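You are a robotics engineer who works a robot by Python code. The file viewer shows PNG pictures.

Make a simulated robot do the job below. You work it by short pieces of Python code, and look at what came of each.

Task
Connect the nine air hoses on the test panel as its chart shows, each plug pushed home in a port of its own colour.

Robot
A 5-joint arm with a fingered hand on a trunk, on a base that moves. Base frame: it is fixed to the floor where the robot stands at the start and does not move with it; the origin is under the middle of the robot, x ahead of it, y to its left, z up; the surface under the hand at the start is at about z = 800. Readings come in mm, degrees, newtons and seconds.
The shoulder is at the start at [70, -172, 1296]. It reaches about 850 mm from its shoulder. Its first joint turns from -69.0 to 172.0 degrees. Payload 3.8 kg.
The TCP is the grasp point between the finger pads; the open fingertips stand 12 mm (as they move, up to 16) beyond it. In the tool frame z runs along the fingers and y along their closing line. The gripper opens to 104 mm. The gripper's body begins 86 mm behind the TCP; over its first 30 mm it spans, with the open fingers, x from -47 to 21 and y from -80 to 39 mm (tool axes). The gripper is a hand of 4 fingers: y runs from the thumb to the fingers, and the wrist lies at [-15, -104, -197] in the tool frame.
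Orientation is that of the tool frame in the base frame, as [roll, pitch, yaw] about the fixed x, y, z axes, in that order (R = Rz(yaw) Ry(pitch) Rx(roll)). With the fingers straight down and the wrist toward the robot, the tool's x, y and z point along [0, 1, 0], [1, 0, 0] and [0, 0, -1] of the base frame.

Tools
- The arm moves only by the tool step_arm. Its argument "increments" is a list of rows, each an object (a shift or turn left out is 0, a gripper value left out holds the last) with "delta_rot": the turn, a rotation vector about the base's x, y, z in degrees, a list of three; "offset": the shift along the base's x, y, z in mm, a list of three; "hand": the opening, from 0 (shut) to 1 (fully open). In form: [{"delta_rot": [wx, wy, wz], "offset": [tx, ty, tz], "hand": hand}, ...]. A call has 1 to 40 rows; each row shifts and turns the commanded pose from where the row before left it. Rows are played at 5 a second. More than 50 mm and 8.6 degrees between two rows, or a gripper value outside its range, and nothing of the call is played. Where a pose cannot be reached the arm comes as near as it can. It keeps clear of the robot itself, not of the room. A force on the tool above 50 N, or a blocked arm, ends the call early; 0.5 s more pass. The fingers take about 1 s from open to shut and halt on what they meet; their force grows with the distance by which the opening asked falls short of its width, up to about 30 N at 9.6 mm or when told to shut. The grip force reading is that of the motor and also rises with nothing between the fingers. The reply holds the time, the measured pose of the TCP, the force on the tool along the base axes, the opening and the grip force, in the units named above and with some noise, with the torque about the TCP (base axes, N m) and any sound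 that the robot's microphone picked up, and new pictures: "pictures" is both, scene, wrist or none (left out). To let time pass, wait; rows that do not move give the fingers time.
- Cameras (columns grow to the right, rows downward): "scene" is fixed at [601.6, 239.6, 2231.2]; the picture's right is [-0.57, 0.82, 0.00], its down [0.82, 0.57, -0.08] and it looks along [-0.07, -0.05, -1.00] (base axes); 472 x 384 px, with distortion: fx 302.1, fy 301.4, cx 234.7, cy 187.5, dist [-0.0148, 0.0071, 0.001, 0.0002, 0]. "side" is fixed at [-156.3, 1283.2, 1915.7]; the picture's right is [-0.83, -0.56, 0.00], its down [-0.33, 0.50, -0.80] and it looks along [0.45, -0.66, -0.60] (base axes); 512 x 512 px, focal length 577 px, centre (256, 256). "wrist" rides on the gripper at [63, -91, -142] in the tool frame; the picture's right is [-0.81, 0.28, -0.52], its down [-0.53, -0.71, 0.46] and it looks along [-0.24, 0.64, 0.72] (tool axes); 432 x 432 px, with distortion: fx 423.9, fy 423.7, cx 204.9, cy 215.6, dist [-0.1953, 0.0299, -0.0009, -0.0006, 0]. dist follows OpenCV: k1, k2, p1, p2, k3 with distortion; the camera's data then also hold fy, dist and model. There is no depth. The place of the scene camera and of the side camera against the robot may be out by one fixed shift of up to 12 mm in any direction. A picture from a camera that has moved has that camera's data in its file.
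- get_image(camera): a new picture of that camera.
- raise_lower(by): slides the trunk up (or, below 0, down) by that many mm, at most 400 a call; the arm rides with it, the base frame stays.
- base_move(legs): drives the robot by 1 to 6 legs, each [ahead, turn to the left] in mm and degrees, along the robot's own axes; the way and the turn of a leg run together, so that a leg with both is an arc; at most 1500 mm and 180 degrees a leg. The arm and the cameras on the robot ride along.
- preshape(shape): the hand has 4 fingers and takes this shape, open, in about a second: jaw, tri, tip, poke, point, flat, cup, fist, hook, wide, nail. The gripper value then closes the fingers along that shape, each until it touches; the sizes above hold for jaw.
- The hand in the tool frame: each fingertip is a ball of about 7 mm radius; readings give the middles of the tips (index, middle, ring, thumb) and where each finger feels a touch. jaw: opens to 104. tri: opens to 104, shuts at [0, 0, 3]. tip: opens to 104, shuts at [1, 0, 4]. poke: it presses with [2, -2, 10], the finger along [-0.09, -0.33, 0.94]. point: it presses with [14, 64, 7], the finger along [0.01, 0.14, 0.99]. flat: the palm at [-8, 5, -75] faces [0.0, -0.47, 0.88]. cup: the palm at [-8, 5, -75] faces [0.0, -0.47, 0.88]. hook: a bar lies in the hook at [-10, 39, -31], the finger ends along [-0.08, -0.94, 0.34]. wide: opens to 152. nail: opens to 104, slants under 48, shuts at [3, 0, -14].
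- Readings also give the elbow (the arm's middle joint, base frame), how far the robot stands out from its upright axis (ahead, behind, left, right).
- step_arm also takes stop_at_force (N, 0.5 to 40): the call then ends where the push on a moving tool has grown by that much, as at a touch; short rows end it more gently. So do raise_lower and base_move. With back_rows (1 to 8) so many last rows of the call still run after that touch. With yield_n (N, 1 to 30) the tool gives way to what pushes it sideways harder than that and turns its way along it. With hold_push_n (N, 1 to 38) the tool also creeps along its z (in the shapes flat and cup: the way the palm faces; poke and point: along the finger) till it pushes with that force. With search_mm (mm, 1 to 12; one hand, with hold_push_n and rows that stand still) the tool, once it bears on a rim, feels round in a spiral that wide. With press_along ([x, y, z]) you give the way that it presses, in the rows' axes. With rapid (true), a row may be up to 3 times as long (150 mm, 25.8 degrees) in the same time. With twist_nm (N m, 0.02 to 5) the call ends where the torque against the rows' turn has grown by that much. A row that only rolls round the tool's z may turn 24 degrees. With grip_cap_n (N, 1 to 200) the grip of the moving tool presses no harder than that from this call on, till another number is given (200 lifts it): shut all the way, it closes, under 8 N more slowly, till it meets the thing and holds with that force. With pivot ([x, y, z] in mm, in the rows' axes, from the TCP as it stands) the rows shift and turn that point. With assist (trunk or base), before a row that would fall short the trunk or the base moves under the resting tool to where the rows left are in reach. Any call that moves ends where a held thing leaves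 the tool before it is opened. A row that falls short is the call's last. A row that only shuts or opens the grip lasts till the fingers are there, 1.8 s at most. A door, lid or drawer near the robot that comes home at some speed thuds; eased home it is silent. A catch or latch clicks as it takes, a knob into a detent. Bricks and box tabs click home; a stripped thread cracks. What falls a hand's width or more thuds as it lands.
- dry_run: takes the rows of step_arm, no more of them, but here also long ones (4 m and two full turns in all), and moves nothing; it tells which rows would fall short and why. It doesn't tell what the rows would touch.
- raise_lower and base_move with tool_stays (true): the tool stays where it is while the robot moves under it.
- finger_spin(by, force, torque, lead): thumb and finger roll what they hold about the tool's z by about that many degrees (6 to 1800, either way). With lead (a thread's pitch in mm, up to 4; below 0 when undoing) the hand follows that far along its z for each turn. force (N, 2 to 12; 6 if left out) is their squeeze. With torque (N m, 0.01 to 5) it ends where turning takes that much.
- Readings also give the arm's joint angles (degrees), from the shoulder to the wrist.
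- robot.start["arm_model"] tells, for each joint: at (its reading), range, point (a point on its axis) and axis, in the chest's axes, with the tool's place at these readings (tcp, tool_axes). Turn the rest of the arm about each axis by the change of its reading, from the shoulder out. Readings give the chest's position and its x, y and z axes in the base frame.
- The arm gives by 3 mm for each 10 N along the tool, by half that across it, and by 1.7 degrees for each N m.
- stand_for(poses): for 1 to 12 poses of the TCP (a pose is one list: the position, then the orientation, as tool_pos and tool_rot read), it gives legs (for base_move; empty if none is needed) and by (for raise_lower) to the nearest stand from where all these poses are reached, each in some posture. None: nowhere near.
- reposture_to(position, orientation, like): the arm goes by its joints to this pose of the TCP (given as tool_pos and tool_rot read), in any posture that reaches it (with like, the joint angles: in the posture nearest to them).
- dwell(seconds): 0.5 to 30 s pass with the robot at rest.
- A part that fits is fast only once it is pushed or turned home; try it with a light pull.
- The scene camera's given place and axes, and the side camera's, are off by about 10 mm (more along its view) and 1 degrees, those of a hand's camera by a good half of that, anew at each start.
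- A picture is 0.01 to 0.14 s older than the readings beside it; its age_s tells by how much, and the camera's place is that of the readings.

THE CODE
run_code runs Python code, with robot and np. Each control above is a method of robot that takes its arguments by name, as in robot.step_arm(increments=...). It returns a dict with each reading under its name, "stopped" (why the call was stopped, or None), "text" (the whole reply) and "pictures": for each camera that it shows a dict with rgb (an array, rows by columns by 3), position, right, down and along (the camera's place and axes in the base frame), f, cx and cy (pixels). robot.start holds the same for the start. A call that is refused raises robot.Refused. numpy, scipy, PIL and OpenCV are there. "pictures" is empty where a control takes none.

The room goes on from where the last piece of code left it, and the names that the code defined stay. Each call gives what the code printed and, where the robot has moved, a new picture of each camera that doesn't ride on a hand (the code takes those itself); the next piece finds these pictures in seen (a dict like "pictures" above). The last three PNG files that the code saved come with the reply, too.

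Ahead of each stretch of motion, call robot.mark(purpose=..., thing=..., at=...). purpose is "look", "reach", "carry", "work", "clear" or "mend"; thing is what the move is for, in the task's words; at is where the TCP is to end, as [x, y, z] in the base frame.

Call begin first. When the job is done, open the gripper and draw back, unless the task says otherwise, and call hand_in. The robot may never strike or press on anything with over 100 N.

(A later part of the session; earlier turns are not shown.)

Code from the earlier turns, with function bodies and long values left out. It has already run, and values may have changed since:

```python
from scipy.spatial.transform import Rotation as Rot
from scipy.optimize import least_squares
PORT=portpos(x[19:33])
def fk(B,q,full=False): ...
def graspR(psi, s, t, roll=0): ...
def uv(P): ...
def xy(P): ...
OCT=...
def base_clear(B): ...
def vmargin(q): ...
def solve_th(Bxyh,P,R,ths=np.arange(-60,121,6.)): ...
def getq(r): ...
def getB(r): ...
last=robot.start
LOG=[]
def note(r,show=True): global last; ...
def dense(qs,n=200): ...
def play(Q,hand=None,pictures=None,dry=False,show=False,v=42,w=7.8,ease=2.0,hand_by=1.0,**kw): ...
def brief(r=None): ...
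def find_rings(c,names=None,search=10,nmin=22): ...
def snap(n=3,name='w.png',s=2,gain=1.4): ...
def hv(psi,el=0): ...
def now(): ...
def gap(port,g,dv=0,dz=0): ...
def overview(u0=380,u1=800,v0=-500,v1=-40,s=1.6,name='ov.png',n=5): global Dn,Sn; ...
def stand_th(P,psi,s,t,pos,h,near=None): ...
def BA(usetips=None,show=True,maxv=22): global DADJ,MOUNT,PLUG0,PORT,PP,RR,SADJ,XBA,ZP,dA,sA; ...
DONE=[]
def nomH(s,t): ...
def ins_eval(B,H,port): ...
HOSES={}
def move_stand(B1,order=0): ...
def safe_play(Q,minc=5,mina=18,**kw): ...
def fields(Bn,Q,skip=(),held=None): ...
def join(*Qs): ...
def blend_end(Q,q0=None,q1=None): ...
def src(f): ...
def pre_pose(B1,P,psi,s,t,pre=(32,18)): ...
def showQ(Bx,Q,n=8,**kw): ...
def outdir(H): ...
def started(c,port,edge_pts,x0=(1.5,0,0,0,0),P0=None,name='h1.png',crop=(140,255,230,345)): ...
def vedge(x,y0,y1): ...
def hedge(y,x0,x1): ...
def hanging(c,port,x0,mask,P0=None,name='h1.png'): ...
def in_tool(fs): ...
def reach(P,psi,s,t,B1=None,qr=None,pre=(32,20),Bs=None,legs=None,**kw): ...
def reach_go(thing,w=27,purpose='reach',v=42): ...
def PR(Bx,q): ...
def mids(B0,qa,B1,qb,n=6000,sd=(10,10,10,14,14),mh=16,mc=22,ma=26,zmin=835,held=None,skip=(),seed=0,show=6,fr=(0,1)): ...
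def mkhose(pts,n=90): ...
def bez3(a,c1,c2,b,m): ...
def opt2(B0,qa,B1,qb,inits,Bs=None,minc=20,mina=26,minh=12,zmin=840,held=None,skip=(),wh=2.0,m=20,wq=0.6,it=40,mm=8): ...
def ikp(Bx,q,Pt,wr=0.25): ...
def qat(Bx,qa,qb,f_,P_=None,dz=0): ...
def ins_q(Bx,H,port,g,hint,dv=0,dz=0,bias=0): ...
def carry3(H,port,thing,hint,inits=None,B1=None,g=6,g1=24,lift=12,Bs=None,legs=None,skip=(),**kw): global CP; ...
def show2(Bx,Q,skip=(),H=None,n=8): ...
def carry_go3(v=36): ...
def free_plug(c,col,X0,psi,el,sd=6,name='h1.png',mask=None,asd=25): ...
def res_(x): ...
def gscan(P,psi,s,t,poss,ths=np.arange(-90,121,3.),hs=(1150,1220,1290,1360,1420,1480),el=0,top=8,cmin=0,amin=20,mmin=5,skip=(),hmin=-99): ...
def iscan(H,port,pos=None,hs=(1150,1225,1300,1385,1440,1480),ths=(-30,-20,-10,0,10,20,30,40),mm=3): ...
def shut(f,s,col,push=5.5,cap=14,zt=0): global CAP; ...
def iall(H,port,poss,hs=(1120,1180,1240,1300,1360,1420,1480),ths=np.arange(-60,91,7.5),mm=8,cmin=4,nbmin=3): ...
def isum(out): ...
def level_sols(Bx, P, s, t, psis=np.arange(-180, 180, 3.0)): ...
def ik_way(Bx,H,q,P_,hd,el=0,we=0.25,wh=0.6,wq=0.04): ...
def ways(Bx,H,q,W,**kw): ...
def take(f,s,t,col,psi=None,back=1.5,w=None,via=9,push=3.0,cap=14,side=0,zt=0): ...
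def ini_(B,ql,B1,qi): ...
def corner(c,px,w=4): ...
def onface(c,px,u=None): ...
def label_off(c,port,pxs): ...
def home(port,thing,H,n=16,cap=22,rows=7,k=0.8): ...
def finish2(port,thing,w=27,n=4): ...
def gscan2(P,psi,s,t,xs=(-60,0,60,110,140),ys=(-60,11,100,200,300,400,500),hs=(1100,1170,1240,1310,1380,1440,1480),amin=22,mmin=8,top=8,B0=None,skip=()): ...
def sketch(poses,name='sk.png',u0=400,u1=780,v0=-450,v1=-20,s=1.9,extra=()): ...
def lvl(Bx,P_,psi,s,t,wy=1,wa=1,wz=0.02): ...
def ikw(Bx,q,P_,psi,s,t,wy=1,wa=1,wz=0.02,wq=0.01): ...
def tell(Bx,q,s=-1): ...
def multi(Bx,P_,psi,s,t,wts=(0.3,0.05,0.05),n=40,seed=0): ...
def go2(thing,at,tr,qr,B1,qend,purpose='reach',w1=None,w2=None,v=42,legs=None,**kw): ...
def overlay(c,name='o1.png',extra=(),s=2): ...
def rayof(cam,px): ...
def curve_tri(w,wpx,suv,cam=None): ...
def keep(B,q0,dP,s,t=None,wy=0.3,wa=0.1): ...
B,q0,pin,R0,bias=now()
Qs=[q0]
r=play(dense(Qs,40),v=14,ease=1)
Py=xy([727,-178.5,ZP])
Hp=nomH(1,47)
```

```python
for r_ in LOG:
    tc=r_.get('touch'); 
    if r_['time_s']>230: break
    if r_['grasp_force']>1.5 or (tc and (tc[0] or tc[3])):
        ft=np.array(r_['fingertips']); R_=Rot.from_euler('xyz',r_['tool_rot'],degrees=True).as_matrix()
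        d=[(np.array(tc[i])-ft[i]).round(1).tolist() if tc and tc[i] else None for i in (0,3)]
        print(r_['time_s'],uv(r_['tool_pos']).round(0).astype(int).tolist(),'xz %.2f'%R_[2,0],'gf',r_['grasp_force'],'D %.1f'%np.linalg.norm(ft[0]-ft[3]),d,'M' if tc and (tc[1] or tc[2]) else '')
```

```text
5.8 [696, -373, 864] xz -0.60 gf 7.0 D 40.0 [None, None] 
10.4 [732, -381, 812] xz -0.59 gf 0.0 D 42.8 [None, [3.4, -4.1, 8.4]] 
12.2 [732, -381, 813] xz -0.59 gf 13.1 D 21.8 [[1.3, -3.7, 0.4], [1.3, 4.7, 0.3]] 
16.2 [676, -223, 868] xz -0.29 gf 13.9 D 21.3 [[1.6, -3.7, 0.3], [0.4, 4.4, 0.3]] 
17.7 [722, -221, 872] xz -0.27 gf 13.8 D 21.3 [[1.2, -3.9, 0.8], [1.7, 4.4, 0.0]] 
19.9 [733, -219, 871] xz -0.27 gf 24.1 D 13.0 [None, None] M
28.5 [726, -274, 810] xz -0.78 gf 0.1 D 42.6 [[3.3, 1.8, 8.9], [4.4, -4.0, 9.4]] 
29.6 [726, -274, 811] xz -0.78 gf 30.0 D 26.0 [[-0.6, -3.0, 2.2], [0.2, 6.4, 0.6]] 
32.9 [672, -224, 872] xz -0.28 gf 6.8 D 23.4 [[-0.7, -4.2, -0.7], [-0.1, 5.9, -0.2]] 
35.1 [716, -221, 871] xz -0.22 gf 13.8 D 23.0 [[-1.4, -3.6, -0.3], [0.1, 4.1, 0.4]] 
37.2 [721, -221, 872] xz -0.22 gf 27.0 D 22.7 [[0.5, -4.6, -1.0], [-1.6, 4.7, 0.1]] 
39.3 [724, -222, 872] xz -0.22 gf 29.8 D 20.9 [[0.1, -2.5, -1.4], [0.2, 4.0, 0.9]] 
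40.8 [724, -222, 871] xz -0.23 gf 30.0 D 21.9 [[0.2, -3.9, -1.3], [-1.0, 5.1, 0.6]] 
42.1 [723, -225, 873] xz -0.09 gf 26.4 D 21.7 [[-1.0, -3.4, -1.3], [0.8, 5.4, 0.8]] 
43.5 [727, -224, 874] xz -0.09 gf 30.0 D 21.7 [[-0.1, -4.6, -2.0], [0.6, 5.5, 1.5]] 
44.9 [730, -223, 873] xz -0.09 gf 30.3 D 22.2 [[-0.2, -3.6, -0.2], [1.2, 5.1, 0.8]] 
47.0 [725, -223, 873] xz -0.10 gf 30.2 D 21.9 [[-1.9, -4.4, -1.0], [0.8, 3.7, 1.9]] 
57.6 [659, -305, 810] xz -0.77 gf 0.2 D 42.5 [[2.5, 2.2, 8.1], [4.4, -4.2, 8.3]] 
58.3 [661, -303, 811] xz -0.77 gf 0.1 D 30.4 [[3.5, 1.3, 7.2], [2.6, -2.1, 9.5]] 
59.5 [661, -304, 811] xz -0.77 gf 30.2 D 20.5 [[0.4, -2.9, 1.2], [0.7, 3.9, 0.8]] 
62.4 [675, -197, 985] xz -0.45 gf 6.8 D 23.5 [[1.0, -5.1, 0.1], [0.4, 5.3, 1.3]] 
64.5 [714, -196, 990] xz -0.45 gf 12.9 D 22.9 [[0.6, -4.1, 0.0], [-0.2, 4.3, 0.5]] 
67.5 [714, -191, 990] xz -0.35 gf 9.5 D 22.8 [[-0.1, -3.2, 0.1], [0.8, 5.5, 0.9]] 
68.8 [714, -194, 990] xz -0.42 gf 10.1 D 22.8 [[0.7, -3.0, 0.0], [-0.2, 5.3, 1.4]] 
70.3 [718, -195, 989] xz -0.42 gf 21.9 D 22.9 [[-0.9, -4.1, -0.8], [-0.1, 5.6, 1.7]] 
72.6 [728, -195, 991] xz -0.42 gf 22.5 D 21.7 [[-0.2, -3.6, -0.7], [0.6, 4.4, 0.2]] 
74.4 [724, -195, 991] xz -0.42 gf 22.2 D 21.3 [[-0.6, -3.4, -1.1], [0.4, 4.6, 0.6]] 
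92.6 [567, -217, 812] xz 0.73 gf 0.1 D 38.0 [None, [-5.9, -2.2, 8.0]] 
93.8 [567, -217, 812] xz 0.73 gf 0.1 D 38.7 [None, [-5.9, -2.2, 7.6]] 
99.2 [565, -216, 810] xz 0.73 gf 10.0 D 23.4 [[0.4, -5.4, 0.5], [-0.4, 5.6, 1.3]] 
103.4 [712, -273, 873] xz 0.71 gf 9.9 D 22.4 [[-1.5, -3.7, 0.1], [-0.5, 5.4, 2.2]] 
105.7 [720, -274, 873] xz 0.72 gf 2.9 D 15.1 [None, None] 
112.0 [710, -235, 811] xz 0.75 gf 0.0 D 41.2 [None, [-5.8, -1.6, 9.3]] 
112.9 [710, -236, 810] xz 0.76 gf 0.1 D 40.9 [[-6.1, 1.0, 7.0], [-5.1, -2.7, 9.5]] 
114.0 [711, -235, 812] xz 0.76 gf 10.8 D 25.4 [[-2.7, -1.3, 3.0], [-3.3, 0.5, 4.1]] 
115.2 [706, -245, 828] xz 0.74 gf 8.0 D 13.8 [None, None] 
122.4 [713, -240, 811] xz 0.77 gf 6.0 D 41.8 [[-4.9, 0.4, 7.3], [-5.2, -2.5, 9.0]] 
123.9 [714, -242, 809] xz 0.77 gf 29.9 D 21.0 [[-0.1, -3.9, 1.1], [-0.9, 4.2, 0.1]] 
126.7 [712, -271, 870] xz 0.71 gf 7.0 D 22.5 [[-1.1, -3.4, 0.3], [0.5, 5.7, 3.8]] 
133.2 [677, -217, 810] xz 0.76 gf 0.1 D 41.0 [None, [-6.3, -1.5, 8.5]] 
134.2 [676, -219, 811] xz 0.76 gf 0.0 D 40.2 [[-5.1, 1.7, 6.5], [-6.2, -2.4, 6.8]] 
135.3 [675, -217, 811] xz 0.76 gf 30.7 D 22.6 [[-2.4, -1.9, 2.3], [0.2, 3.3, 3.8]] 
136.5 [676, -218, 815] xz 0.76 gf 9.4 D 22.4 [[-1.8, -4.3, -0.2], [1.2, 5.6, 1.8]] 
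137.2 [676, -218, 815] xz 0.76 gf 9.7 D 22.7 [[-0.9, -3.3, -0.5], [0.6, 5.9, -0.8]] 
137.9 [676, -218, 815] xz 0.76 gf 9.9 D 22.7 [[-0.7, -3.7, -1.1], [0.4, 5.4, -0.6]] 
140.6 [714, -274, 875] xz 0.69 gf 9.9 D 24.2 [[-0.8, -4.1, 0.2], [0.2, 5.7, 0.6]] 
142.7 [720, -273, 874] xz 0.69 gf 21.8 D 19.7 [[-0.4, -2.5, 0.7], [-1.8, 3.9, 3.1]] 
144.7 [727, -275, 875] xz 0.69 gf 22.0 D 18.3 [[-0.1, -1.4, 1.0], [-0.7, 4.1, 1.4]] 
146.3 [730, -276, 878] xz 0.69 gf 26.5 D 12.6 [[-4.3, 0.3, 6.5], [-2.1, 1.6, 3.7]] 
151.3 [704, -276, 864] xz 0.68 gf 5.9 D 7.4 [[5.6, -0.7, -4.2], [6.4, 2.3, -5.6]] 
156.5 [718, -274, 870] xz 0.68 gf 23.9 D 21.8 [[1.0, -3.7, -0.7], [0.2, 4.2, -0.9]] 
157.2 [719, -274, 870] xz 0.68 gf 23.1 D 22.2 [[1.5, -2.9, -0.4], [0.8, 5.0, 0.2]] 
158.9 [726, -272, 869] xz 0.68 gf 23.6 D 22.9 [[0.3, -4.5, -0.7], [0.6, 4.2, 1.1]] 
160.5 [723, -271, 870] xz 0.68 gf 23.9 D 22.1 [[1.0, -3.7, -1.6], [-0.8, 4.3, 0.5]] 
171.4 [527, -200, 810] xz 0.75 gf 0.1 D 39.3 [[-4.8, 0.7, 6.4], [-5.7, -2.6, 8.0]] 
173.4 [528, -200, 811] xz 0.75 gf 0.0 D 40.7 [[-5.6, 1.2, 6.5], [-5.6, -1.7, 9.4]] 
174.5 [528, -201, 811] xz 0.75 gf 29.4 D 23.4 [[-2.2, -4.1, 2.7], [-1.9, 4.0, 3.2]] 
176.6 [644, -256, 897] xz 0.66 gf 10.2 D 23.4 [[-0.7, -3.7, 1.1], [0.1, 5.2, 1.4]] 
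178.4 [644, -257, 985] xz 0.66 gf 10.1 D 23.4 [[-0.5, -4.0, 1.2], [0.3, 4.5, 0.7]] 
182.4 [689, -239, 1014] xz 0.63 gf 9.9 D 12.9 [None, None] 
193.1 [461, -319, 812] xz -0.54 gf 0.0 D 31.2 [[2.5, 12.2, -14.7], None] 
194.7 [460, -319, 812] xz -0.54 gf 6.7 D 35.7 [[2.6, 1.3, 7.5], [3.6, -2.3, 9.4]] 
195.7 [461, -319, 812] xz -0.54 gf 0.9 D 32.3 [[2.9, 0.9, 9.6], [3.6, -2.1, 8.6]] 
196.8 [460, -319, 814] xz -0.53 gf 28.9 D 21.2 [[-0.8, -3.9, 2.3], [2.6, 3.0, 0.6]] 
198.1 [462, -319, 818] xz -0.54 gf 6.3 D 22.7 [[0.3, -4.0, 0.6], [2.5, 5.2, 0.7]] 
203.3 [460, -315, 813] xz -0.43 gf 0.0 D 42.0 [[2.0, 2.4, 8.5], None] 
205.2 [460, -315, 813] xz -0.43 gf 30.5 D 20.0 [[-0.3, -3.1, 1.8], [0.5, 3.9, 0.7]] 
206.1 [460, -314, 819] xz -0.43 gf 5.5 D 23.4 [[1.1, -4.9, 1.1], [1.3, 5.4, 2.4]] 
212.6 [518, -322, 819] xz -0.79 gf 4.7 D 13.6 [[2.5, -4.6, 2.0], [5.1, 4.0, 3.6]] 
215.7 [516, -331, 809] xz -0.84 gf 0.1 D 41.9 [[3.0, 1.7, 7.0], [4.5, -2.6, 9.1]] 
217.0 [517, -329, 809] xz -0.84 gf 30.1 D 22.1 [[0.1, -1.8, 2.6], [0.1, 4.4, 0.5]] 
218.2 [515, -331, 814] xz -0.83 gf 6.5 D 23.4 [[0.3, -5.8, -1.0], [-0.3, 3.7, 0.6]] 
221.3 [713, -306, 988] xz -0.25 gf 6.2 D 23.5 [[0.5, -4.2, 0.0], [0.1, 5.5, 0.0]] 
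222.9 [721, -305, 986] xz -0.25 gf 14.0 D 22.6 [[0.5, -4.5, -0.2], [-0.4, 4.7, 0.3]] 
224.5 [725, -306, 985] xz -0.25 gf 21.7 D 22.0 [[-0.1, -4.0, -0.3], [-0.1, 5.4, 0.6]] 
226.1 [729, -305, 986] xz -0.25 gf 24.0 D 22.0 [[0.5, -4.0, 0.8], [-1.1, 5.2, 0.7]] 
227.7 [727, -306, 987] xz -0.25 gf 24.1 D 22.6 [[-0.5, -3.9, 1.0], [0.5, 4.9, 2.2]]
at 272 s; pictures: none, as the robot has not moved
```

```python
Hp=nomH(1,48); res=[]
B3_=np.array([[x_,y_,h_] for x_ in (0,40,80,110,140) for y_ in (-60,12,80,140,200,260,320,400) for h_ in (1170,1205,1240,1275,1310,1345,1380)],float)
for ps_ in (17,22):
    Bs,Qs=solve_th(B3_,Py,graspR(ps_,1,48)); F=fields(Bs,Qs); m=vmargin(Qs); bc=base_clear(Bs)
    for i in range(len(Bs)):
        if F[1][i]>20 and m[i]>10 and bc[i]>30:
            for o in ins_eval(Bs[i],Hp,'Cy'):
                if o['m']>8 and np.abs(o['q']-Qs[i]).max()<70:
                    hc=fields(Bs[i][None],o['q'][None])[2][0]
                    print(ps_,Bs[i].round(0),Qs[i].round(0),'arm %.0f m %.0f'%(F[1][i],m[i]),'| Cy r%d m%d c%d a%d nb%d hose %d'%(o['roll'],o['m'],o['ch'],o['ca'],o['nb'],hc),o['q'])
```

```text
2 nb11 hose -12 [ 24.  32.  75. -67. 125.]
22 [   0.  140.   21. 1240.] [  2.  47.  68. -33. 121.] arm 39 m 51 | Cy r11 m28 c24 a81 nb15 hose 0 [ 10.  46.  81. -70. 138.]
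22 [   0.  200.  -24. 1170.] [ 56.  -0.  24. -22.  61.] arm 39 m 22 | Cy r36 m18 c24 a102 nb4 hose -30 [ 63.  -1.  30. -55. 102.]
22 [   0.  200.   30. 1205.] [-25.  69.  66. -23. 158.] arm 39 m 14 | Cy r-9 m9 c24 a40 nb21 hose 20 [-12.  66.  81. -71. 153.]
22 [   0.  200.   29. 1240.] [-14.  60.  58. -19. 144.] arm 39 m 28 | Cy r-3 m11 c24 a55 nb19 hose 18 [ -8.  61.  76. -65. 152.]
22 [   0.  200.   27. 1275.] [ -2.  52.  48. -14. 130.] arm 39 m 42 | Cy r3 m15 c24 a70 nb18 hose 12 [ -2.  55.  70. -58. 148.]
22 [   0.  200.   25. 1310.] [ 10.  46.  33.  -5. 118.] arm 39 m 31 | Cy r9 m19 c24 a79 nb16 hose 1 [  4.  50.  62. -51. 145.]
22 [  40.   80.   17. 1170.] [ -1.  46.  96. -54. 120.] arm 39 m 48 | Cy r14 m22 c24 a72 nb13 hose -2 [ 13.  41. 102. -89. 134.]
22 [  40.   80.   25. 1170.] [-20.  64.  98. -53. 148.] arm 39 m 24 | Cy r4 m18 c24 a69 nb17 hose 13 [  1.  54. 105. -92. 145.]
22 [  40.  140.   -8. 1170.] [ 26.  15.  77. -47.  78.] arm 28 m 38 | Cy r30 m31 c24 a45 nb7 hose -29 [ 36.  14.  81. -79. 111.]
22 [  40.  140.   -3. 1205.] [ 22.  20.  74. -42.  84.] arm 35 m 43 | Cy r27 m36 c24 a70 nb8 hose -25 [ 31.  19.  82. -75. 115.]
22 [  40.  140.   21. 1205.] [-13.  57.  85. -40. 136.] arm 39 m 36 | Cy r5 m22 c24 a71 nb17 hose 14 [  1.  52.  96. -80. 143.]
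22 [  40.  200.  -32. 1170.] [ 50.  -7.  37. -29.  56.] arm 31 m 16 | Cy r38 m15 c24 a101 nb2 hose -30 [ 58.  -8.  40. -61. 100.]
22 [  40.  200.   23. 1205.] [-22.  66.  76. -28. 150.] arm 39 m 22 | Cy r-4 m13 c24 a53 nb20 hose 17 [ -9.  62.  90. -74. 149.]
22 [  40.  200.   22. 1240.] [-12.  56.  69. -25. 136.] arm 39 m 36 | Cy r2 m16 c24 a67 nb18 hose 17 [ -4.  56.  85. -67. 147.]
22 [  40.  200.   19. 1275.] [ -1.  48.  60. -20. 123.] arm 39 m 49 | Cy r8 m22 c24 a78 nb16 hose 7 [  1.  49.  79. -61. 142.]
22 [  40.  200.   15. 1310.] [  9.  40.  48. -13. 110.] arm 39 m 46 | Cy r14 m29 c24 a87 nb13 hose 0 [  9.  42.  71. -54. 136.]
22 [  40.  200.   13. 1345.] [ 20.  35.  28.  -2. 100.] arm 39 m 26 | Cy r17 m33 c24 a92 nb12 hose -11 [ 13.  38.  62. -47. 133.]
22 [  80.  140.   -8. 1205.] [ 19.  16.  81. -44.  79.] arm 31 m 39 | Cy r29 m34 c24 a56 nb8 hose -25 [ 28.  14.  88. -78. 112.]
22 [  80.  140.   13. 1205.] [ -7.  48.  91. -43. 123.] arm 39 m 49 | Cy r11 m30 c24 a78 nb15 hose 4 [  5.  44. 102. -81. 136.]
22 [  80.  200.   18. 1170.] [-28.  73.  89. -35. 156.] arm 39 m 16 | Cy r-5 m17 c24 a51 nb20 hose 18 [ -7.  62. 101. -81. 145.]
22 [  80.  200.   17. 1205.] [-19.  62.  84. -32. 142.] arm 39 m 30 | Cy r0 m17 c24 a63 nb18 hose 13 [ -7.  58.  97. -76. 145.]
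22 [  80.  200.   15. 1240.] [-10.  52.  77. -29. 129.] arm 39 m 43 | Cy r6 m21 c24 a74 nb17 hose 11 [ -3.  51.  92. -69. 142.]
22 [  80.  200.   12. 1275.] [ -2.  44.  68. -24. 117.] arm 39 m 55 | Cy r11 m27 c24 a83 nb15 hose 0 [  2.  45.  86. -63. 138.]
22 [  80.  200.    9. 1310.] [  7.  36.  58. -18. 105.] arm 39 m 56 | Cy r16 m34 c24 a91 nb12 hose -4 [  8.  37.  78. -57. 132.]
22 [  80.  200.    6. 1345.] [16. 30. 43. -9. 97.] arm 39 m 41 | Cy r20 m39 c24 a96 nb11 hose -11 [ 13.  32.  69. -50. 128.]
22 [  80.  260.   18. 1170.] [-30.  75.  78. -23. 159.] arm 39 m 13 | Cy r-10 m10 c24 a38 nb22 hose 21 [-12.  68.  94. -73. 148.]
22 [  80.  260.   19. 1275.] [-10.  54.  56. -11. 131.] arm 39 m 41 | Cy r2 m10 c24 a70 nb18 hose 16 [-11.  57.  80. -56. 151.]
22 [  80.  260.   19. 1310.] [ -2.  48.  44.  -4. 123.] arm 39 m 42 | Cy r6 m12 c24 a78 nb17 hose 11 [ -8.  53.  73. -50. 150.]
22 [ 110.  140.   13. 1170.] [-18.  60. 102. -48. 138.] arm 39 m 34 | Cy r5 m23 c24 a68 nb17 hose 9 [ -0.  51. 112. -89. 139.]
22 [ 110.  140.  -15. 1205.] [ 18.   9.  84. -45.  72.] arm 25 m 32 | Cy r32 m31 c24 a48 nb7 hose -29 [ 27.   8.  91. -80. 108.]
22 [ 110.  140.    7. 1205.] [ -4.  42.  95. -45. 114.] arm 39 m 49 | Cy r14 m30 c24 a77 nb13 hose -1 [  7.  38. 106. -82. 131.]
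22 [ 110.  200.   13. 1205.] [-18.  59.  89. -34. 137.] arm 39 m 35 | Cy r3 m20 c24 a68 nb18 hose 12 [ -6.  55. 102. -77. 143.]
22 [ 110.  200.   11. 1240.] [-10.  50.  82. -31. 124.] arm 39 m 48 | Cy r8 m24 c24 a78 nb16 hose 4 [ -2.  49.  97. -71. 140.]
22 [ 110.  200.    8. 1275.] [ -2.  41.  74. -26. 113.] arm 39 m 59 | Cy r13 m31 c24 a86 nb14 hose -2 [  2.  42.  91. -64. 135.]
22 [ 110.  200.    5. 1310.] [  5.  34.  64. -20. 103.] arm 39 m 57 | Cy r17 m36 c24 a92 nb12 hose -7 [  6.  35.  83. -58. 130.]
22 [ 110.  200.    2. 1345.] [ 12.  29.  51. -12.  95.] arm 39 m 49 | Cy r20 m41 c24 a97 nb11 hose -13 [ 10.  30.  75. -51. 126.]
22 [ 110.  200.    2. 1380.] [20. 25. 33. -0. 90.] arm 39 m 31 | Cy r22 m43 c24 a100 nb10 hose -14 [ 13.  27.  66. -44. 125.]
22 [ 110.  260.   14. 1205.] [-22.  65.  78. -23. 145.] arm 39 m 27 | Cy r-4 m10 c24 a55 nb20 hose 18 [-12.  63.  95. -69. 148.]
22 [ 110.  260.   15. 1240.] [-16.  58.  71. -19. 136.] arm 39 m 36 | Cy r0 m11 c24 a66 nb18 hose 17 [-12.  59.  91. -64. 149.]
22 [ 110.  260.   14. 1275.] [-10.  52.  63. -14. 128.] arm 39 m 44 | Cy r4 m13 c24 a74 nb17 hose 10 [-10.  55.  85. -58. 148.]
22 [ 110.  260.   14. 1310.] [ -4.  46.  53.  -8. 120.] arm 39 m 51 | Cy r8 m16 c24 a80 nb16 hose 3 [ -7.  51.  78. -51. 146.]
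22 [ 110.  260.   15. 1345.] [  4.  42.  38.   1. 114.] arm 39 m 36 | Cy r11 m18 c24 a85 nb15 hose 0 [ -5.  48.  71. -45. 145.]
22 [ 140.  140.    9. 1170.] [-15.  55. 106. -50. 130.] arm 39 m 38 | Cy r9 m21 c24 a68 nb16 hose 3 [  1.  46. 116. -90. 135.]
22 [ 140.  140.    2. 1205.] [ -4.  37.  99. -46. 107.] arm 39 m 45 | Cy r17 m27 c24 a72 nb12 hose -6 [  7.  33. 109. -83. 127.]
22 [ 140.  140.  -26. 1240.] [ 20.  -3.  76. -38.  59.] arm 23 m 20 | Cy r38 m19 c24 a79 nb2 hose -28 [ 27.  -4.  84. -74. 100.]
22 [ 140.  140.  -10. 1240.] [  9.  17.  87. -41.  82.] arm 34 m 40 | Cy r27 m37 c24 a71 nb8 hose -27 [ 17.  16.  98. -76. 114.]
22 [ 140.  140.  -21. 1275.] [ 17.   3.  72. -32.  65.] arm 31 m 26 | Cy r35 m25 c24 a91 nb5 hose -31 [ 23.   2.  84. -69. 104.]
22 [ 140.  140.  -22. 1310.] [ 19.   1.  62. -24.  63.] arm 38 m 24 | Cy r35 m23 c24 a105 nb4 hose -32 [ 23.   0.  77. -62. 103.]
22 [ 140.  140.  -23. 1345.] [ 22.   1.  50. -15.  62.] arm 39 m 24 | Cy r36 m23 c24 a113 nb4 hose -31 [ 23.  -0.  70. -55. 102.]
22 [ 140.  140.  -23. 1380.] [28.  1. 32. -2. 62.] arm 39 m 24 | Cy r36 m23 c24 a118 nb4 hose -29 [ 24.  -0.  61. -47. 102.]
22 [ 140.  200.    9. 1205.] [-17.  57.  93. -36. 132.] arm 39 m 40 | Cy r5 m23 c24 a73 nb17 hose 10 [ -5.  52. 107. -78. 140.]
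22 [ 140.  200.    7. 1240.] [-10.  48.  87. -32. 121.] arm 39 m 51 | Cy r10 m27 c24 a81 nb15 hose 3 [ -3.  46. 102. -72. 137.]
22 [ 140.  200.    4. 1275.] [ -4.  39.  79. -27. 110.] arm 39 m 62 | Cy r14 m33 c24 a88 nb13 hose -1 [  1.  39.  95. -66. 133.]
22 [ 140.  200.    2. 1310.] [  2.  33.  69. -21. 101.] arm 39 m 56 | Cy r18 m38 c24 a94 nb12 hose -12 [  4.  34.  88. -59. 129.]
22 [ 140.  200.   -0. 1345.] [  8.  28.  58. -14.  95.] arm 39 m 51 | Cy r21 m42 c24 a98 nb10 hose -11 [  7.  29.  81. -53. 126.]
22 [ 140.  200.   -1. 1380.] [14. 24. 43. -4. 90.] arm 39 m 41 | Cy r23 m44 c24 a101 nb10 hose -18 [  9.  26.  72. -46. 124.]
22 [ 140.  260.   10. 1205.] [-22.  64.  83. -25. 141.] arm 39 m 31 | Cy r-2 m12 c24 a60 nb19 hose 18 [-12.  61. 100. -70. 146.]
22 [ 140.  260.   11. 1240.] [-17.  57.  77. -21. 133.] arm 39 m 39 | Cy r2 m13 c24 a70 nb18 hose 11 [-12.  58.  95. -65. 147.]
22 [ 140.  260.   10. 1275.] [-11.  50.  69. -16. 125.] arm 39 m 47 | Cy r6 m16 c24 a77 nb17 hose 9 [-10.  53.  90. -59. 145.]
22 [ 140.  260.   10. 1310.] [ -5.  45.  59. -11. 118.] arm 39 m 54 | Cy r10 m19 c24 a83 nb15 hose 5 [ -7.  49.  84. -53. 143.]
22 [ 140.  260.   10. 1345.] [  1.  41.  47.  -3. 112.] arm 39 m 45 | Cy r13 m21 c24 a87 nb14 hose 0 [ -5.  45.  76. -46. 142.]
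22 [ 140.  260.   12. 1380.] [  9.  38.  27.  10. 107.] arm 39 m 25 | Cy r15 m19 c24 a90 nb13 hose -5 [ -5.  44.  68. -39. 144.]
at 272 s; pictures: none, as the robot has not moved
```

```python
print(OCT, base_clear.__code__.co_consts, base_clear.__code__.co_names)
for x_ in (0,60,110,140):
    print(x_,[int(base_clear(np.array([[x_,y_,th_,1300.]]))[0]) for y_ in (12,200) for th_ in (-60,-45,-30,0,30,45,60,75,90)])
print({k:v for k,v in last.items() if k not in ('pictures','text')})
for Bx in ([110,200,2,1380],[110,200,2,1345],[140,260,10,1345],[110,200,8,1275],[110,260,15,1345],[80,200,9,1310]):
    for t_ in (48,56):
        print(Bx,t_,[('r%d m%d c%d a%d nb%d'%(o['roll'],o['m'],o['ch'],o['ca'],o['nb']),o['q']) for o in ins_eval(np.array(Bx,float),nomH(1,t_),'3y')])
```

```text
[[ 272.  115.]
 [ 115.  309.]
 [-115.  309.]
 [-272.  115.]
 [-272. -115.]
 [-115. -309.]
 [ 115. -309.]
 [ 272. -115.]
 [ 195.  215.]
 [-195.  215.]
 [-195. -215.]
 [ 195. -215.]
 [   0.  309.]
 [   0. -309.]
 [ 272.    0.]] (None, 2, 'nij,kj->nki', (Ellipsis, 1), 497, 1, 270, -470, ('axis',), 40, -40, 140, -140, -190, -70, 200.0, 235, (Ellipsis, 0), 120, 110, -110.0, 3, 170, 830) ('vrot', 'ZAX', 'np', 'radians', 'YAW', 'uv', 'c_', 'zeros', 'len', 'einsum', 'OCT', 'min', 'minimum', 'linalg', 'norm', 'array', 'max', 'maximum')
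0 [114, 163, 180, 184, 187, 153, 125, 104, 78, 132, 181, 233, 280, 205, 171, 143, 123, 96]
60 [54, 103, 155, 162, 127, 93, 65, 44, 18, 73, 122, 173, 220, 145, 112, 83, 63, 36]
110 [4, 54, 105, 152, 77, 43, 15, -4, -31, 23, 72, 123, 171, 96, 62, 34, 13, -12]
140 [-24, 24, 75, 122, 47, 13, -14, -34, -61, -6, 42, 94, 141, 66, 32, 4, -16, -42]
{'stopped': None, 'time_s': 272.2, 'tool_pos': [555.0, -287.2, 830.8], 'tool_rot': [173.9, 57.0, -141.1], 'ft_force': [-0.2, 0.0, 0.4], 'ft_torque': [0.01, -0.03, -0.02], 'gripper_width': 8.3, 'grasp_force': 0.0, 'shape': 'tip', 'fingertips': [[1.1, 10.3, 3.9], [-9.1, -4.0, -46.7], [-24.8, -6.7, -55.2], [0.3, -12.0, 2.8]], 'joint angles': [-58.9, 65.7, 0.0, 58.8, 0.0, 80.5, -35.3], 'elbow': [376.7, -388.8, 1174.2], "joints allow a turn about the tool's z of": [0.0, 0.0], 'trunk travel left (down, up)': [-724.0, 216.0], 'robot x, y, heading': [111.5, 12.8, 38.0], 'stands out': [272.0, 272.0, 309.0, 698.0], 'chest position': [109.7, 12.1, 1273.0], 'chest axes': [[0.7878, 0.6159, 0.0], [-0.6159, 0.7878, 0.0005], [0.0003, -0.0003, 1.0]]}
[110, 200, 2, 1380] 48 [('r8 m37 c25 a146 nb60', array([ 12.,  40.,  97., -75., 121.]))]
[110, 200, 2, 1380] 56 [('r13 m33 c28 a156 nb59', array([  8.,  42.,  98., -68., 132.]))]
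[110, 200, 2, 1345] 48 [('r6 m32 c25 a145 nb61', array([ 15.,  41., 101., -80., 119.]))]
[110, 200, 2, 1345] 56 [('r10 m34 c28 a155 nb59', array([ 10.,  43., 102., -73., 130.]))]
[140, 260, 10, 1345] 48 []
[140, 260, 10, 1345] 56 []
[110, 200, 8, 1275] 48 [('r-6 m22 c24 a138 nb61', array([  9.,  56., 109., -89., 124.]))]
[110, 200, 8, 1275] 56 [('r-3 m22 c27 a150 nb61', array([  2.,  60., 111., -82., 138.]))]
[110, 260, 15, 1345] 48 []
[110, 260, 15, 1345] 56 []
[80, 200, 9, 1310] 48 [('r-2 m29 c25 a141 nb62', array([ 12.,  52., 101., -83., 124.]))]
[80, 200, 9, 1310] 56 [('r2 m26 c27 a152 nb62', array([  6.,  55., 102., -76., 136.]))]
at 272 s; pictures: none, as the robot has not moved
```

```python
def arc_path(B0,legs,n=12):
    out=[np.array(B0,float)]
    for d,a in legs:
        x,y,th,h=out[-1]; k=max(2,int(n*max(abs(d)/200,abs(a)/40))) if n>1 else 1
        for f in np.linspace(0,1,k+1)[1:]:
            t0=np.radians(th); da=np.radians(a*f); L=d*f*np.sinc(da/2/np.pi); out.append(np.array([x+L*np.cos(t0+da/2),y+L*np.sin(t0+da/2),th+a*f,h]))
    return np.array(out)
def arc_fix(B0,legs,k=8):
    out=[np.array(B0,float)]
    for d,a in legs:
        x,y,th,h=out[-1]
        for f in np.linspace(0,1,k+1)[1:]:
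            t0=np.radians(th); da=np.radians(a*f); L=d*f*np.sinc(da/2/np.pi); out.append(np.array([x+L*np.cos(t0+da/2),y+L*np.sin(t0+da/2),th+a*f,h]))
    return np.array(out)
def drive_plan(B0,B1,nl=(2,3),cmin=35,top=4,seed=0,wt=4.0,n=30):
    rg=np.random.default_rng(seed); sols=[]; c0=min(cmin,base_clear(np.array([B0,B1],float)).min()-2)
    for k in nl:
        for i in range(n):
            def res_(x):
                Pp=arc_fix(B0,x.reshape(-1,2)); e=Pp[-1]-B1; L=x.reshape(-1,2)
                return np.r_[e[:2]*3,e[2]*12,np.maximum(0,c0-base_clear(Pp))*2,np.sqrt(np.hypot(L[:,0],L[:,1]*wt)+20)*0.6]
            x=least_squares(res_,np.c_[rg.normal(0,200,k),rg.normal(0,45,k)].ravel(),max_nfev=60).x; L=x.reshape(-1,2); Pp=arc_fix(B0,L); e=Pp[-1]-B1
            if np.abs(e[:2]).max()<2 and abs(e[2])<0.5 and base_clear(Pp).min()>c0-3:
                cst=np.hypot(L[:,0],L[:,1]*wt).sum()+70*k
                if not any(s_[1].shape==L.shape and np.abs(s_[1]-L).max()<15 for s_ in sols): sols.append((cst,L,Pp))
    sols.sort(key=lambda s_:s_[0])
    for cst,L,Pp in sols[:top]: print('cost %.0f'%cst,L.round(0).tolist(),'via',Pp[8:-1:8,:3].round(0).tolist(),'clear %.0f'%base_clear(Pp).min())
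    return [s_[1] for s_ in sols]
def drive(legs,B1,order=0):
    def dr():
        r=note(robot.base_move(legs=[[round(float(d),1),round(float(a),2)] for d,a in legs]),False)
    def hh():
        d=B1[3]-getB(last)[3]
        if abs(d)>4: note(robot.raise_lower(by=round(float(d),1)),False)
    for f in ((dr,hh) if order==0 else (hh,dr)):
        f()
        if last['stopped']: print('STOPPED',last['text']); raise RuntimeError('drive stopped')
    print('landed',getB(last).round(1),'wanted',np.round(B1,1))
B0=getB(last); B1,qg=stand_th(Py-hv(21)*3,18,1,48,np.array([110,200.]),1273,near=8); print(B1,qg,tell(B1,qg,1))
LS=drive_plan(B0,B1)
```

```text
[ 110.    200.     -5.37 1273.  ] [ 12.99  24.47  70.92 -30.88  90.08] [ 724. -180.  807.] q [ 13.  24.  71. -31.  90.] hd/t/roll [18. 48.  0.] {'table_hand': 2, 'manifold_hand': 17, 'printer_hand': 51, 'printer_arm': 30, 'label_arm': 30} [-2, 32, -46]
cost 1065 [[-125.0, 46.0], [269.0, 0.0], [47.0, -90.0]] via [[51.0, -95.0, 84.0], [77.0, 173.0, 84.0]] clear 35
cost 1076 [[-145.0, 40.0], [285.0, 6.0], [47.0, -90.0]] via [[35.0, -109.0, 78.0], [77.0, 173.0, 84.0]] clear 35
cost 1104 [[-151.0, 43.0], [259.0, 11.0], [93.0, -97.0]] via [[35.0, -115.0, 81.0], [50.0, 143.0, 92.0]] clear 35
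cost 1239 [[149.0, -44.0], [-324.0, -81.0], [103.0, 81.0]] via [[249.0, 53.0, -6.0], [43.0, 267.0, -87.0]] clear 32
at 272 s; pictures: none, as the robot has not moved
```

```python
B1=np.array([110,200,8,B0[3]]); LS=drive_plan(B0,B1,top=3); legs=LS[0]
FING=np.array([[0.8,19,3,7],[2,28,-12,8],[4,34,-25,9],[5.5,36,-40,9.5],[7,36,-55,10],[8,30,-70,12],[8,22,-85,16],[-11,26,-32,9],[-12,32,-55,10],[-29,24,-35.5,9],[-30,30,-60,11],[0,-19,3,7],[-2,-36,-33,12],[-5,-45,-75,18]])
def plugclr(Bx,q,ports=None):
    p,R=fk(Bx,q)[:2]; X=p+FING[:,:3]@R.T; out={}
    for k in (ports or DONE):
        pts=np.array([gap(k,g) for g in np.arange(2,33,2.)]); rad=np.where(np.arange(2,33,2.)<23,7,4)
        d=np.linalg.norm(X[:,None]-pts[None],axis=2)-FING[:,3:4]-rad
        if d.min()<30: out[k]=round(float(d.min()),1)
    U=uv(X); m=(U[:,2]+FING[:,3]>830); out['face']=round(float((743-U[m,0]-FING[m,3]).min()),1); return out
qg=ikw(B1,np.array([-2,41,74,-26,113.]),(724.5,-180,808),22,1,48,0.3,0.3,0.01); print(tell(B1,qg,1),plugclr(B1,qg))
QA=[qg]
for P_ in ((706,-183,822),(692,-160,846),(665,-110,890)):
    QA.append(ikw(B1,QA[-1],P_,22,1,48,0.1,0.2,0.1)); print(tell(B1,QA[-1],1),plugclr(B1,QA[-1]))
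qr=[ikw(B0,getq(last),P_,30,-1,54,0.1,0.2,0.02) for P_ in ((570,-226,850),(555,-228,885))]
for q in qr: print(tell(B0,q))
Bs_=arc_path(B0,legs,5)
tr=opt2(B0,qr[-1],B1,QA[-1],[[[-30,40,110,-10,40]],[[-10,30,110,-40,90]],[[-45,50,100,30,0]]],Bs=Bs_,minc=45,mina=35,minh=25,zmin=930,it=60)
show2(B0,tr['Q1']); show2(B1,tr['Q2']); F=fields(Bs_,np.tile(tr['Q1'][-1],(len(Bs_),1))); print(F[3][::3].round(0).tolist())
```

```text
cost 1005 [[-125.0, 46.0], [261.0, 0.0], [52.0, -76.0]] via [[51.0, -95.0, 84.0], [77.0, 165.0, 84.0]] clear 35
cost 1061 [[-168.0, 39.0], [233.0, 19.0], [134.0, -88.0]] via [[22.0, -127.0, 77.0], [35.0, 105.0, 96.0]] clear 35
cost 1160 [[-199.0, 21.0], [147.0, 51.0], [260.0, -102.0]] via [[-21.0, -136.0, 59.0], [-7.0, 6.0, 110.0]] clear 35
[ 725. -180.  808.] q [ -4.  42.  76. -27. 114.] hd/t/roll [21.7 48.   0. ] {'table_hand': 3, 'manifold_hand': 15, 'printer_hand': 59, 'printer_arm': 40, 'label_arm': 40} [-1, 42, -44] {'Db': 3.3, 'face': 10.6}
[ 706. -183.  822.] q [ -9.  46.  82. -29. 120.] hd/t/roll [22.2 47.9 -0.3] {'table_hand': 17, 'manifold_hand': 33, 'printer_arm': 53, 'label_arm': 51} [13, 53, -29] {'Db': 7.8, 'face': 25.2}
[ 692. -160.  846.] q [-14.  50.  92. -36. 125.] hd/t/roll [22.7 47.8 -1.2] {'table_hand': 41, 'manifold_hand': 46, 'printer_hand': 51, 'label_arm': 59} [34, 61, -12] {'Db': 20.4, 'face': 35.1}
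[ 665. -110.  890.] q [-20.  54. 109. -49. 131.] hd/t/roll [23.  47.5 -2.6] {'printer_hand': 30} [13, 93, 2] {'face': 62.0}
[ 570. -226.  850.] q [-59.  66.  57.  89. -30.] hd/t/roll [45.4 56.6 11.2] {'table_hand': 40, 'wall_arm': 14} [38, 16, 16]
[ 555. -228.  885.] q [-59.  67.  54. 101. -26.] hd/t/roll [50.  58.5 19.6] {'table_hand': 56, 'wall_arm': 2} [56, 4, 29]
cost 7167 order 0 mid q [-59.  56. 117.  55. -29.] sweep hand 66 arm 34 hoses 35
hand [56. 44. 45. 46. 45. 44. 43. 66.] min 43 arm min 4 hoses [29. 31. 22. 26. 40. 21. 27. 40.] min 21 margin 6
    [[555, -228, 885], [545, -213, 910], [524, -189, 939], [499, -159, 964], [476, -120, 982], [454, -68, 989], [434, -5, 984], [419, 60, 958]]
hand [66. 97. 59. 48. 47. 44. 31. 13.] min 13 arm min 93 hoses [85. 85. 85. 85. 83. 59. 21.  2.] min 2 margin 7
    [[378, 87, 958], [432, 87, 948], [490, 76, 942], [545, 56, 941], [594, 29, 941], [632, -8, 936], [657, -53, 920], [665, -110, 890]]
[[419.0, 60.0, 958.0], [326.0, 138.0, 958.0], [248.0, 205.0, 958.0], [248.0, 336.0, 958.0], [283.0, 398.0, 958.0], [362.0, 297.0, 958.0], [391.0, 172.0, 958.0]]
at 272 s; pictures: none, as the robot has not moved
```

```python
QA[-1]=ikw(B1,QA[-1],(676,-118,893),22,1,48,0.1,0.2,0.1); print(tell(B1,QA[-1],1))
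q0=getq(last)
tr=opt2(B0,q0,B1,QA[-1],[[[-55,60,75,70,-30],[-50,50,110,30,0],[-30,50,110,-20,90]],[[-55,55,80,60,-20],[-30,45,115,-20,60],[-20,50,110,-40,110]]],Bs=Bs_,minc=45,mina=35,minh=22,zmin=930,it=80,wq=0.9)
show2(B0,tr['Q1'],n=10); show2(B1,tr['Q2'],n=10); F=fields(Bs_,np.tile(tr['Q1'][-1],(len(Bs_),1))); print(F[3][::3].round(0).tolist())
for q in tr['Q1'][::12]: print(tell(B0,q))
```

```text
[ 676. -118.  893.] q [-18.  54. 107. -49. 130.] hd/t/roll [22.5 47.7 -1.5] {'printer_hand': 35} [26, 93, -3]
cost 7949 order 0 mid q [-55.  53. 118.  44.  23.] sweep hand 59 arm 34 hoses 35
hand [20. 31. 43. 46. 48. 46. 54. 54. 49. 59.] min 20 arm min 23 hoses [12. 20. 21. 29. 39. 45. 34. 31. 21. 35.] min 12 margin 7
    [[583, -227, 829], [543, -210, 846], [506, -187, 866], [476, -161, 886], [451, -130, 903], [433, -94, 917], [420, -52, 928], [414, -7, 935], [413, 38, 937], [418, 77, 930]]
hand [106. 102.  74.  52.  45.  45.  48.  46.  37.  26.] min 26 arm min 93 hoses [85. 85. 85. 85. 85. 85. 67. 39.  3. -3.] min -3 margin 11
    [[386, 101, 930], [430, 103, 929], [474, 97, 929], [517, 83, 931], [559, 62, 935], [597, 35, 938], [631, 0, 940], [657, -39, 936], [672, -80, 921], [676, -118, 893]]
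[[418.0, 77.0, 930.0], [317.0, 153.0, 930.0], [235.0, 216.0, 930.0], [235.0, 347.0, 930.0], [272.0, 411.0, 930.0], [358.0, 313.0, 930.0], [394.0, 188.0, 930.0]]
[ 583. -227.  829.] q [-59.  66.  59.  80. -35.] hd/t/roll [43.9 57.2  3.3] {'table_hand': 30, 'wall_arm': 21} [20, 23, 12]
[ 539. -208.  848.] q [-59.  64.  61.  90. -15.] hd/t/roll [39.  47.5 25.3] {'table_hand': 37, 'wall_arm': 26} [32, 28, 20]
[ 500. -183.  870.] q [-59.  63.  65.  96.  -2.] hd/t/roll [36.1 39.9 41.4] {'table_hand': 44, 'wall_arm': 43} [44, 45, 23]
[ 468. -153.  891.] q [-59.  61.  71.  99.   6.] hd/t/roll [35.7 36.2 52.9] {'table_hand': 47, 'table_arm': 59} [47, 61, 29]
[ 444. -117.  908.] q [-59.  59.  78.  97.  10.] hd/t/roll [37.9 36.7 60.6] {'table_hand': 48, 'table_arm': 49} [45, 51, 44]
[426. -75. 922.] q [-58.  57.  87.  92.  11.] hd/t/roll [40.4 39.3 64.9] {'table_hand': 51, 'table_arm': 46, 'label_hand': 54} [51, 48, 39]
[416. -27. 932.] q [-57.  55.  97.  83.  12.] hd/t/roll [38.3 38.3 66.3] {'table_hand': 60, 'table_arm': 52, 'label_hand': 53} [53, 54, 31]
[412.  22. 937.] q [-56.  53. 106.  68.  15.] hd/t/roll [27.3 29.  65.1] {'label_hand': 50} [50, 70, 22]
[416.  68. 933.] q [-55.  53. 116.  49.  21.] hd/t/roll [ 8.2 11.9 59.5] {'label_hand': 55, 'label_arm': 53} [55, 55, 30]
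at 272 s; pictures: none, as the robot has not moved
```

```python
qA=QA[-1]
go2('free plug of the yellow hose of valve D',Py,tr,None,B1,lambda Bx:ikw(Bx,qA,(676,-118,893),22,1,48,0.1,0.2,0.1),w2=27.5,legs=legs)
c=snap(4,gain=1.5); overview(380,800,-500,-40,1.8); print(tell(getB(last),getq(last),1))
```

```text
path clr hand 17 arm 23 plugs/hoses 15 margin 7 [[583, -227, 829], [497, -181, 872], [440, -111, 911], [414, -15, 934], [418, 77, 930]]
Traceback (most recent call last):
  File "code233", line 2, in <module>
    go2('free plug of the yellow hose of valve D',Py,tr,None,B1,lambda Bx:ikw(Bx,qA,(676,-118,893),22,1,48,0.1,0.2,0.1),w2=27.5,legs=legs)
    ~~~^^^^^^^^^^^^^^^^^^^^^^^^^^^^^^^^^^^^^^^^^^^^^^^^^^^^^^^^^^^^^^^^^^^^^^^^^^^^^^^^^^^^^^^^^^^^^^^^^^^^^^^^^^^^^^^^^^^^^^^^^^^^^^^^^^^
  File "code209", line 9, in go2
    if legs: drive(legs,B1,tr['order'])
       ^^^^
ValueError: The truth value of an array with more than one element is ambiguous. Use a.any() or a.all()
at 276 s; pictures: scene, side
```

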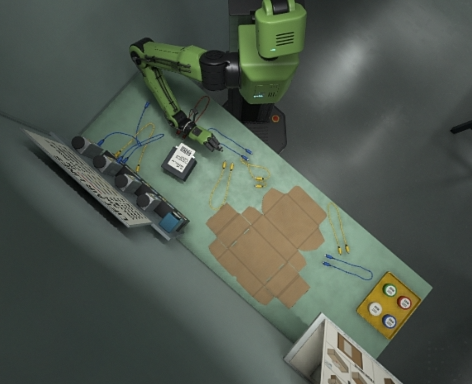

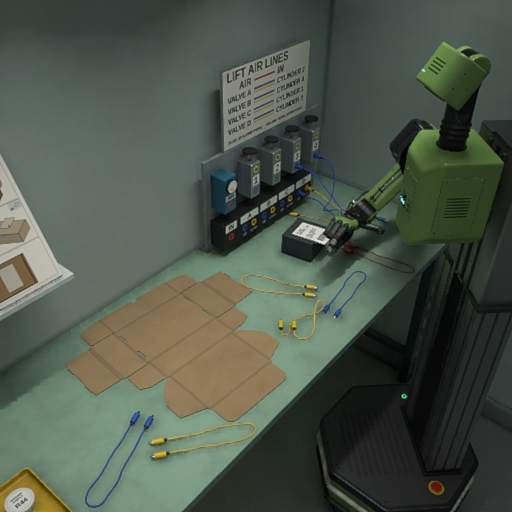

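```python
def go2(thing,at,tr,qr,B1,qend,purpose='reach',w1=None,w2=None,v=42,legs=None,**kw):
    robot.mark(purpose=purpose,thing=thing,at=[float(x) for x in np.round(at,0)]); q0=getq(last)
    Q=join(dense([q0]+list(qr),20),tr['Q1']) if qr is not None else tr['Q1']
    if not tr['move']: 
        safe_play(Q,v=v,hand=None if w2 is None else w2/104,grip_cap_n=200,**kw); brief(); return
    safe_play(Q,v=v,hand=None if w1 is None else w1/104,grip_cap_n=200)
    if legs is not None: drive(legs,B1,tr['order'])
    else: move_stand(B1,tr['order'])
    qe=qend(getB(last)); safe_play(blend_end(tr['Q2'],getq(last),qe),v=v,hand=None if w2 is None else w2/104,**kw); brief()
drive(legs,B1,0)
Bx=getB(last); qe=ikw(Bx,qA,(676,-118,893),22,1,48,0.1,0.2,0.1); safe_play(blend_end(tr['Q2'],getq(last),qe),v=42,hand=27.5/104); brief()
c=snap(4,gain=1.5); overview(380,800,-500,-40,1.8); print(tell(getB(last),getq(last),1))
```

```text
landed [ 108.3  197.9    8.3 1270.3] wanted [ 110.  200.    8. 1273.]
  path clr hand 35 arm 93 plugs/hoses -0 margin 11 [[384, 101, 930], [484, 95, 929], [579, 50, 935], [652, -30, 936], [676, -118, 893]]
t 288.0 tcp uv [ 674.1 -119.   895. ] B [ 107.9  197.7    8.3 1270.2] q [-18.2  54.6 107.8 -49.2 131.1] F uv [-0.   0.2  0.6] w 28.4 gf 0.0 bias [1.5 0.4 0.1] [ 0. -0.  0.] stopped None
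[ 675. -118.  893.] q [-18.  55. 108. -49. 131.] hd/t/roll [22.4 47.8 -1.6] {'printer_hand': 35} [26, 93, -3]
at 288 s; pictures: scene, side, w.png, ov.png
```

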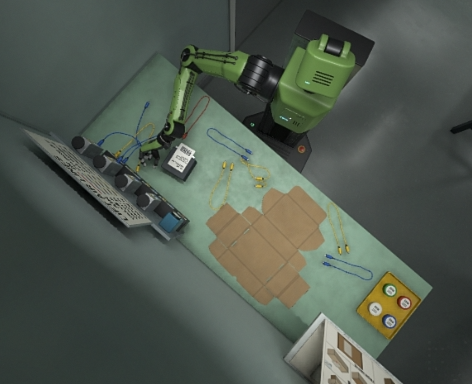

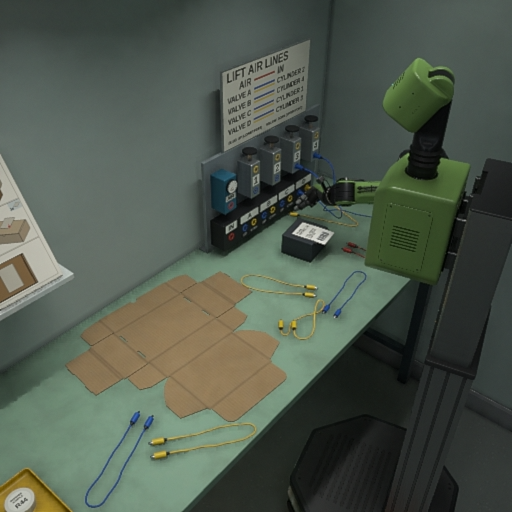

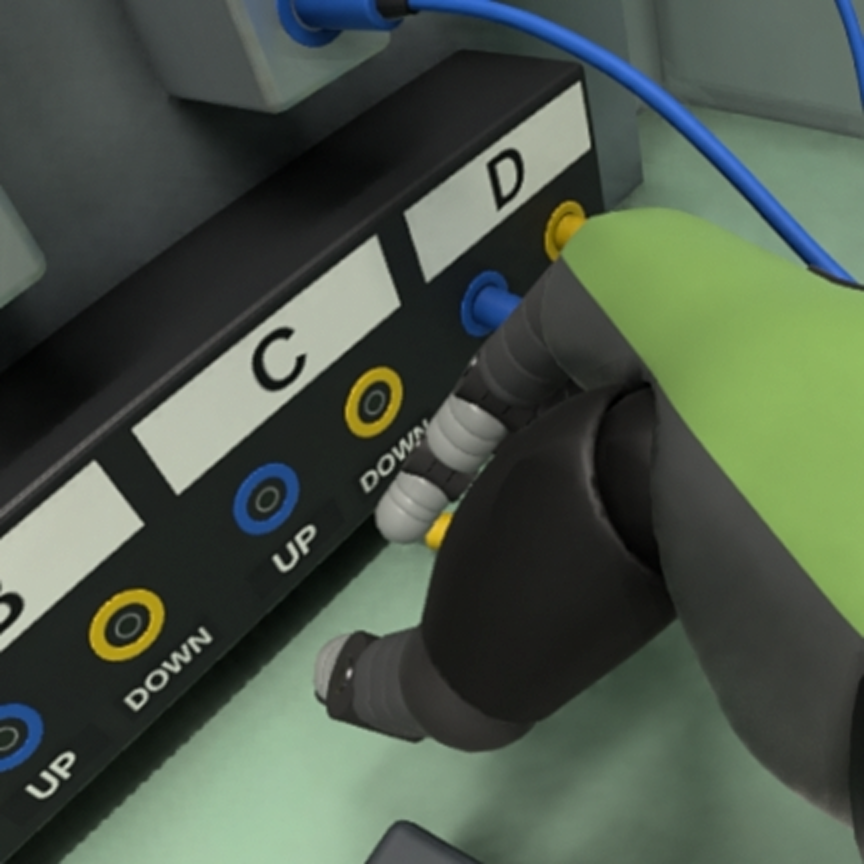

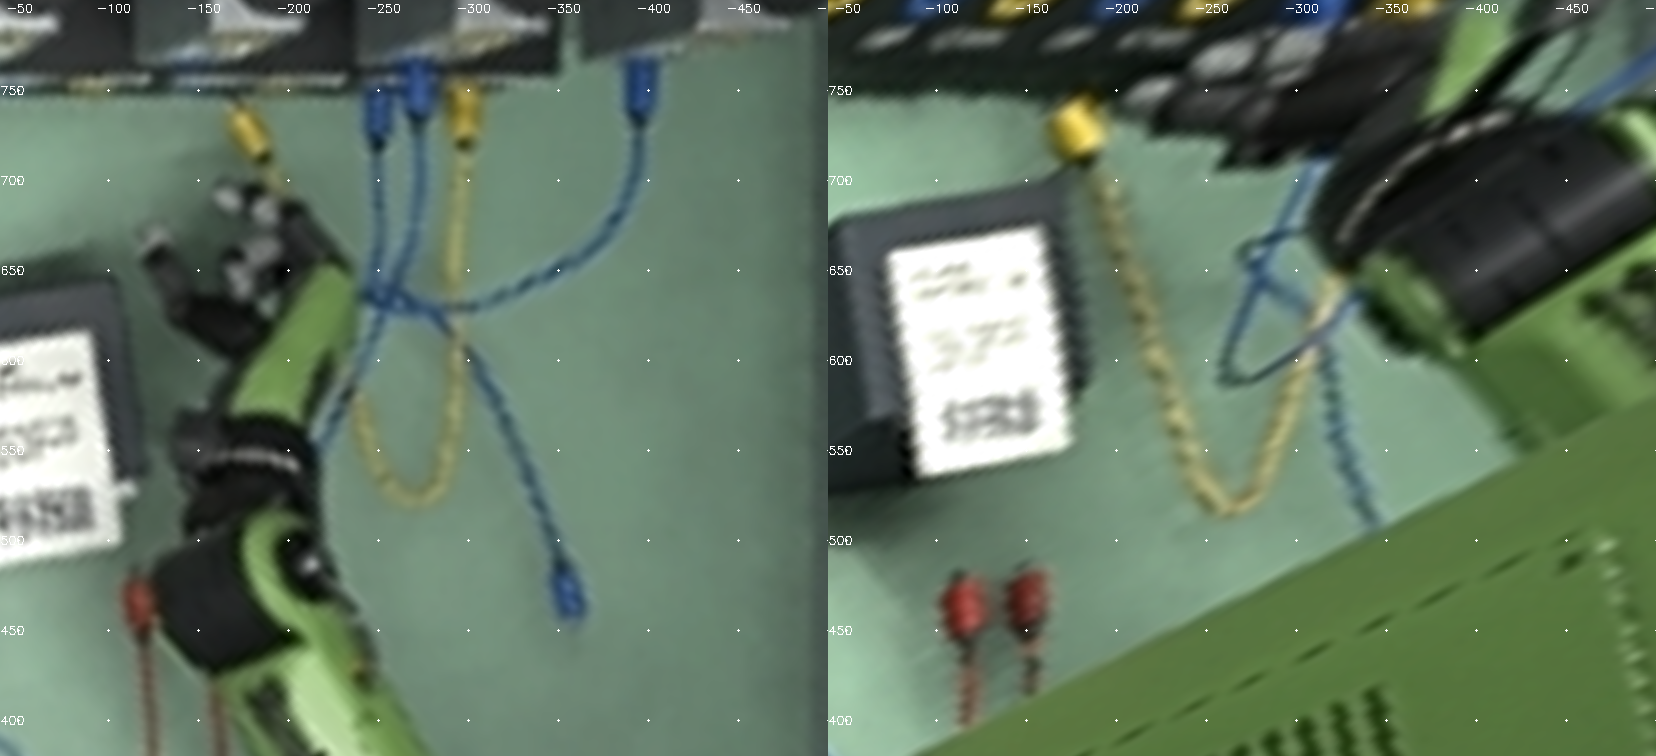

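```python
rg=find_rings(c); print({k:(uv(f['X']-PORT[k]).round(1).tolist(),round(float(f['rad']),2),f['n']) for k,f in rg.items()})
B,q0,pin,R0,bias=now(); Qs=[q0]
for P_ in ((690,-142,852),(700,-172,833),(708,-183,826)):
    Qs.append(ikw(B,Qs[-1],np.array(P_)-uv(bias),22,1,48,0.3,0.3,0.02)); print(tell(B,Qs[-1],1),plugclr(B,Qs[-1]))
r=play(dense(Qs,40),v=24); brief(); print(r.get('touch'),r['stopped'])
c=snap(4,gain=1.5); overview(380,800,-500,-40,1.8)
```

```text
{'Bb': ([0.0, -0.3, 0.6], 11.89, 25), 'By': ([-0.0, -0.4, 0.3], 11.77, 48), 'Cb': ([-0.0, -0.3, 0.2], 11.82, 48), 'Cy': ([-0.0, -0.2, 0.1], 11.95, 48)}
[ 689. -142.  852.] q [-15.  51.  95. -35. 123.] hd/t/roll [26.6 47.9 -0.1] {'table_hand': 47, 'manifold_hand': 47, 'printer_hand': 36, 'label_arm': 59} [36, 61, -21] {'face': 36.9}
[ 699. -172.  833.] q [-12.  49.  87. -30. 122.] hd/t/roll [24.1 48.  -0. ] {'table_hand': 28, 'manifold_hand': 39, 'printer_arm': 57, 'label_arm': 55} [24, 57, -19] {'Db': 8.4, 'face': 27.7}
[ 707. -183.  826.] q [-10.  47.  83. -30. 121.] hd/t/roll [22.5 48.  -0. ] {'table_hand': 21, 'manifold_hand': 32, 'printer_arm': 56, 'label_arm': 54} [17, 56, -27] {'Db': 4.2, 'face': 20.1}
t 289.7 tcp uv [ 705.8 -185.1  830. ] B [ 108.7  198.2    8.3 1271.1] q [ -9.7  47.5  82.7 -29.1 120.6] F uv [-3.4  2.8  0.7] w 27.7 gf 0.0 bias [-0.7  0.3  0.3] [-0.   0.1  0. ] stopped None
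None None
at 290 s; pictures: scene, side, w.png, ov.png
```

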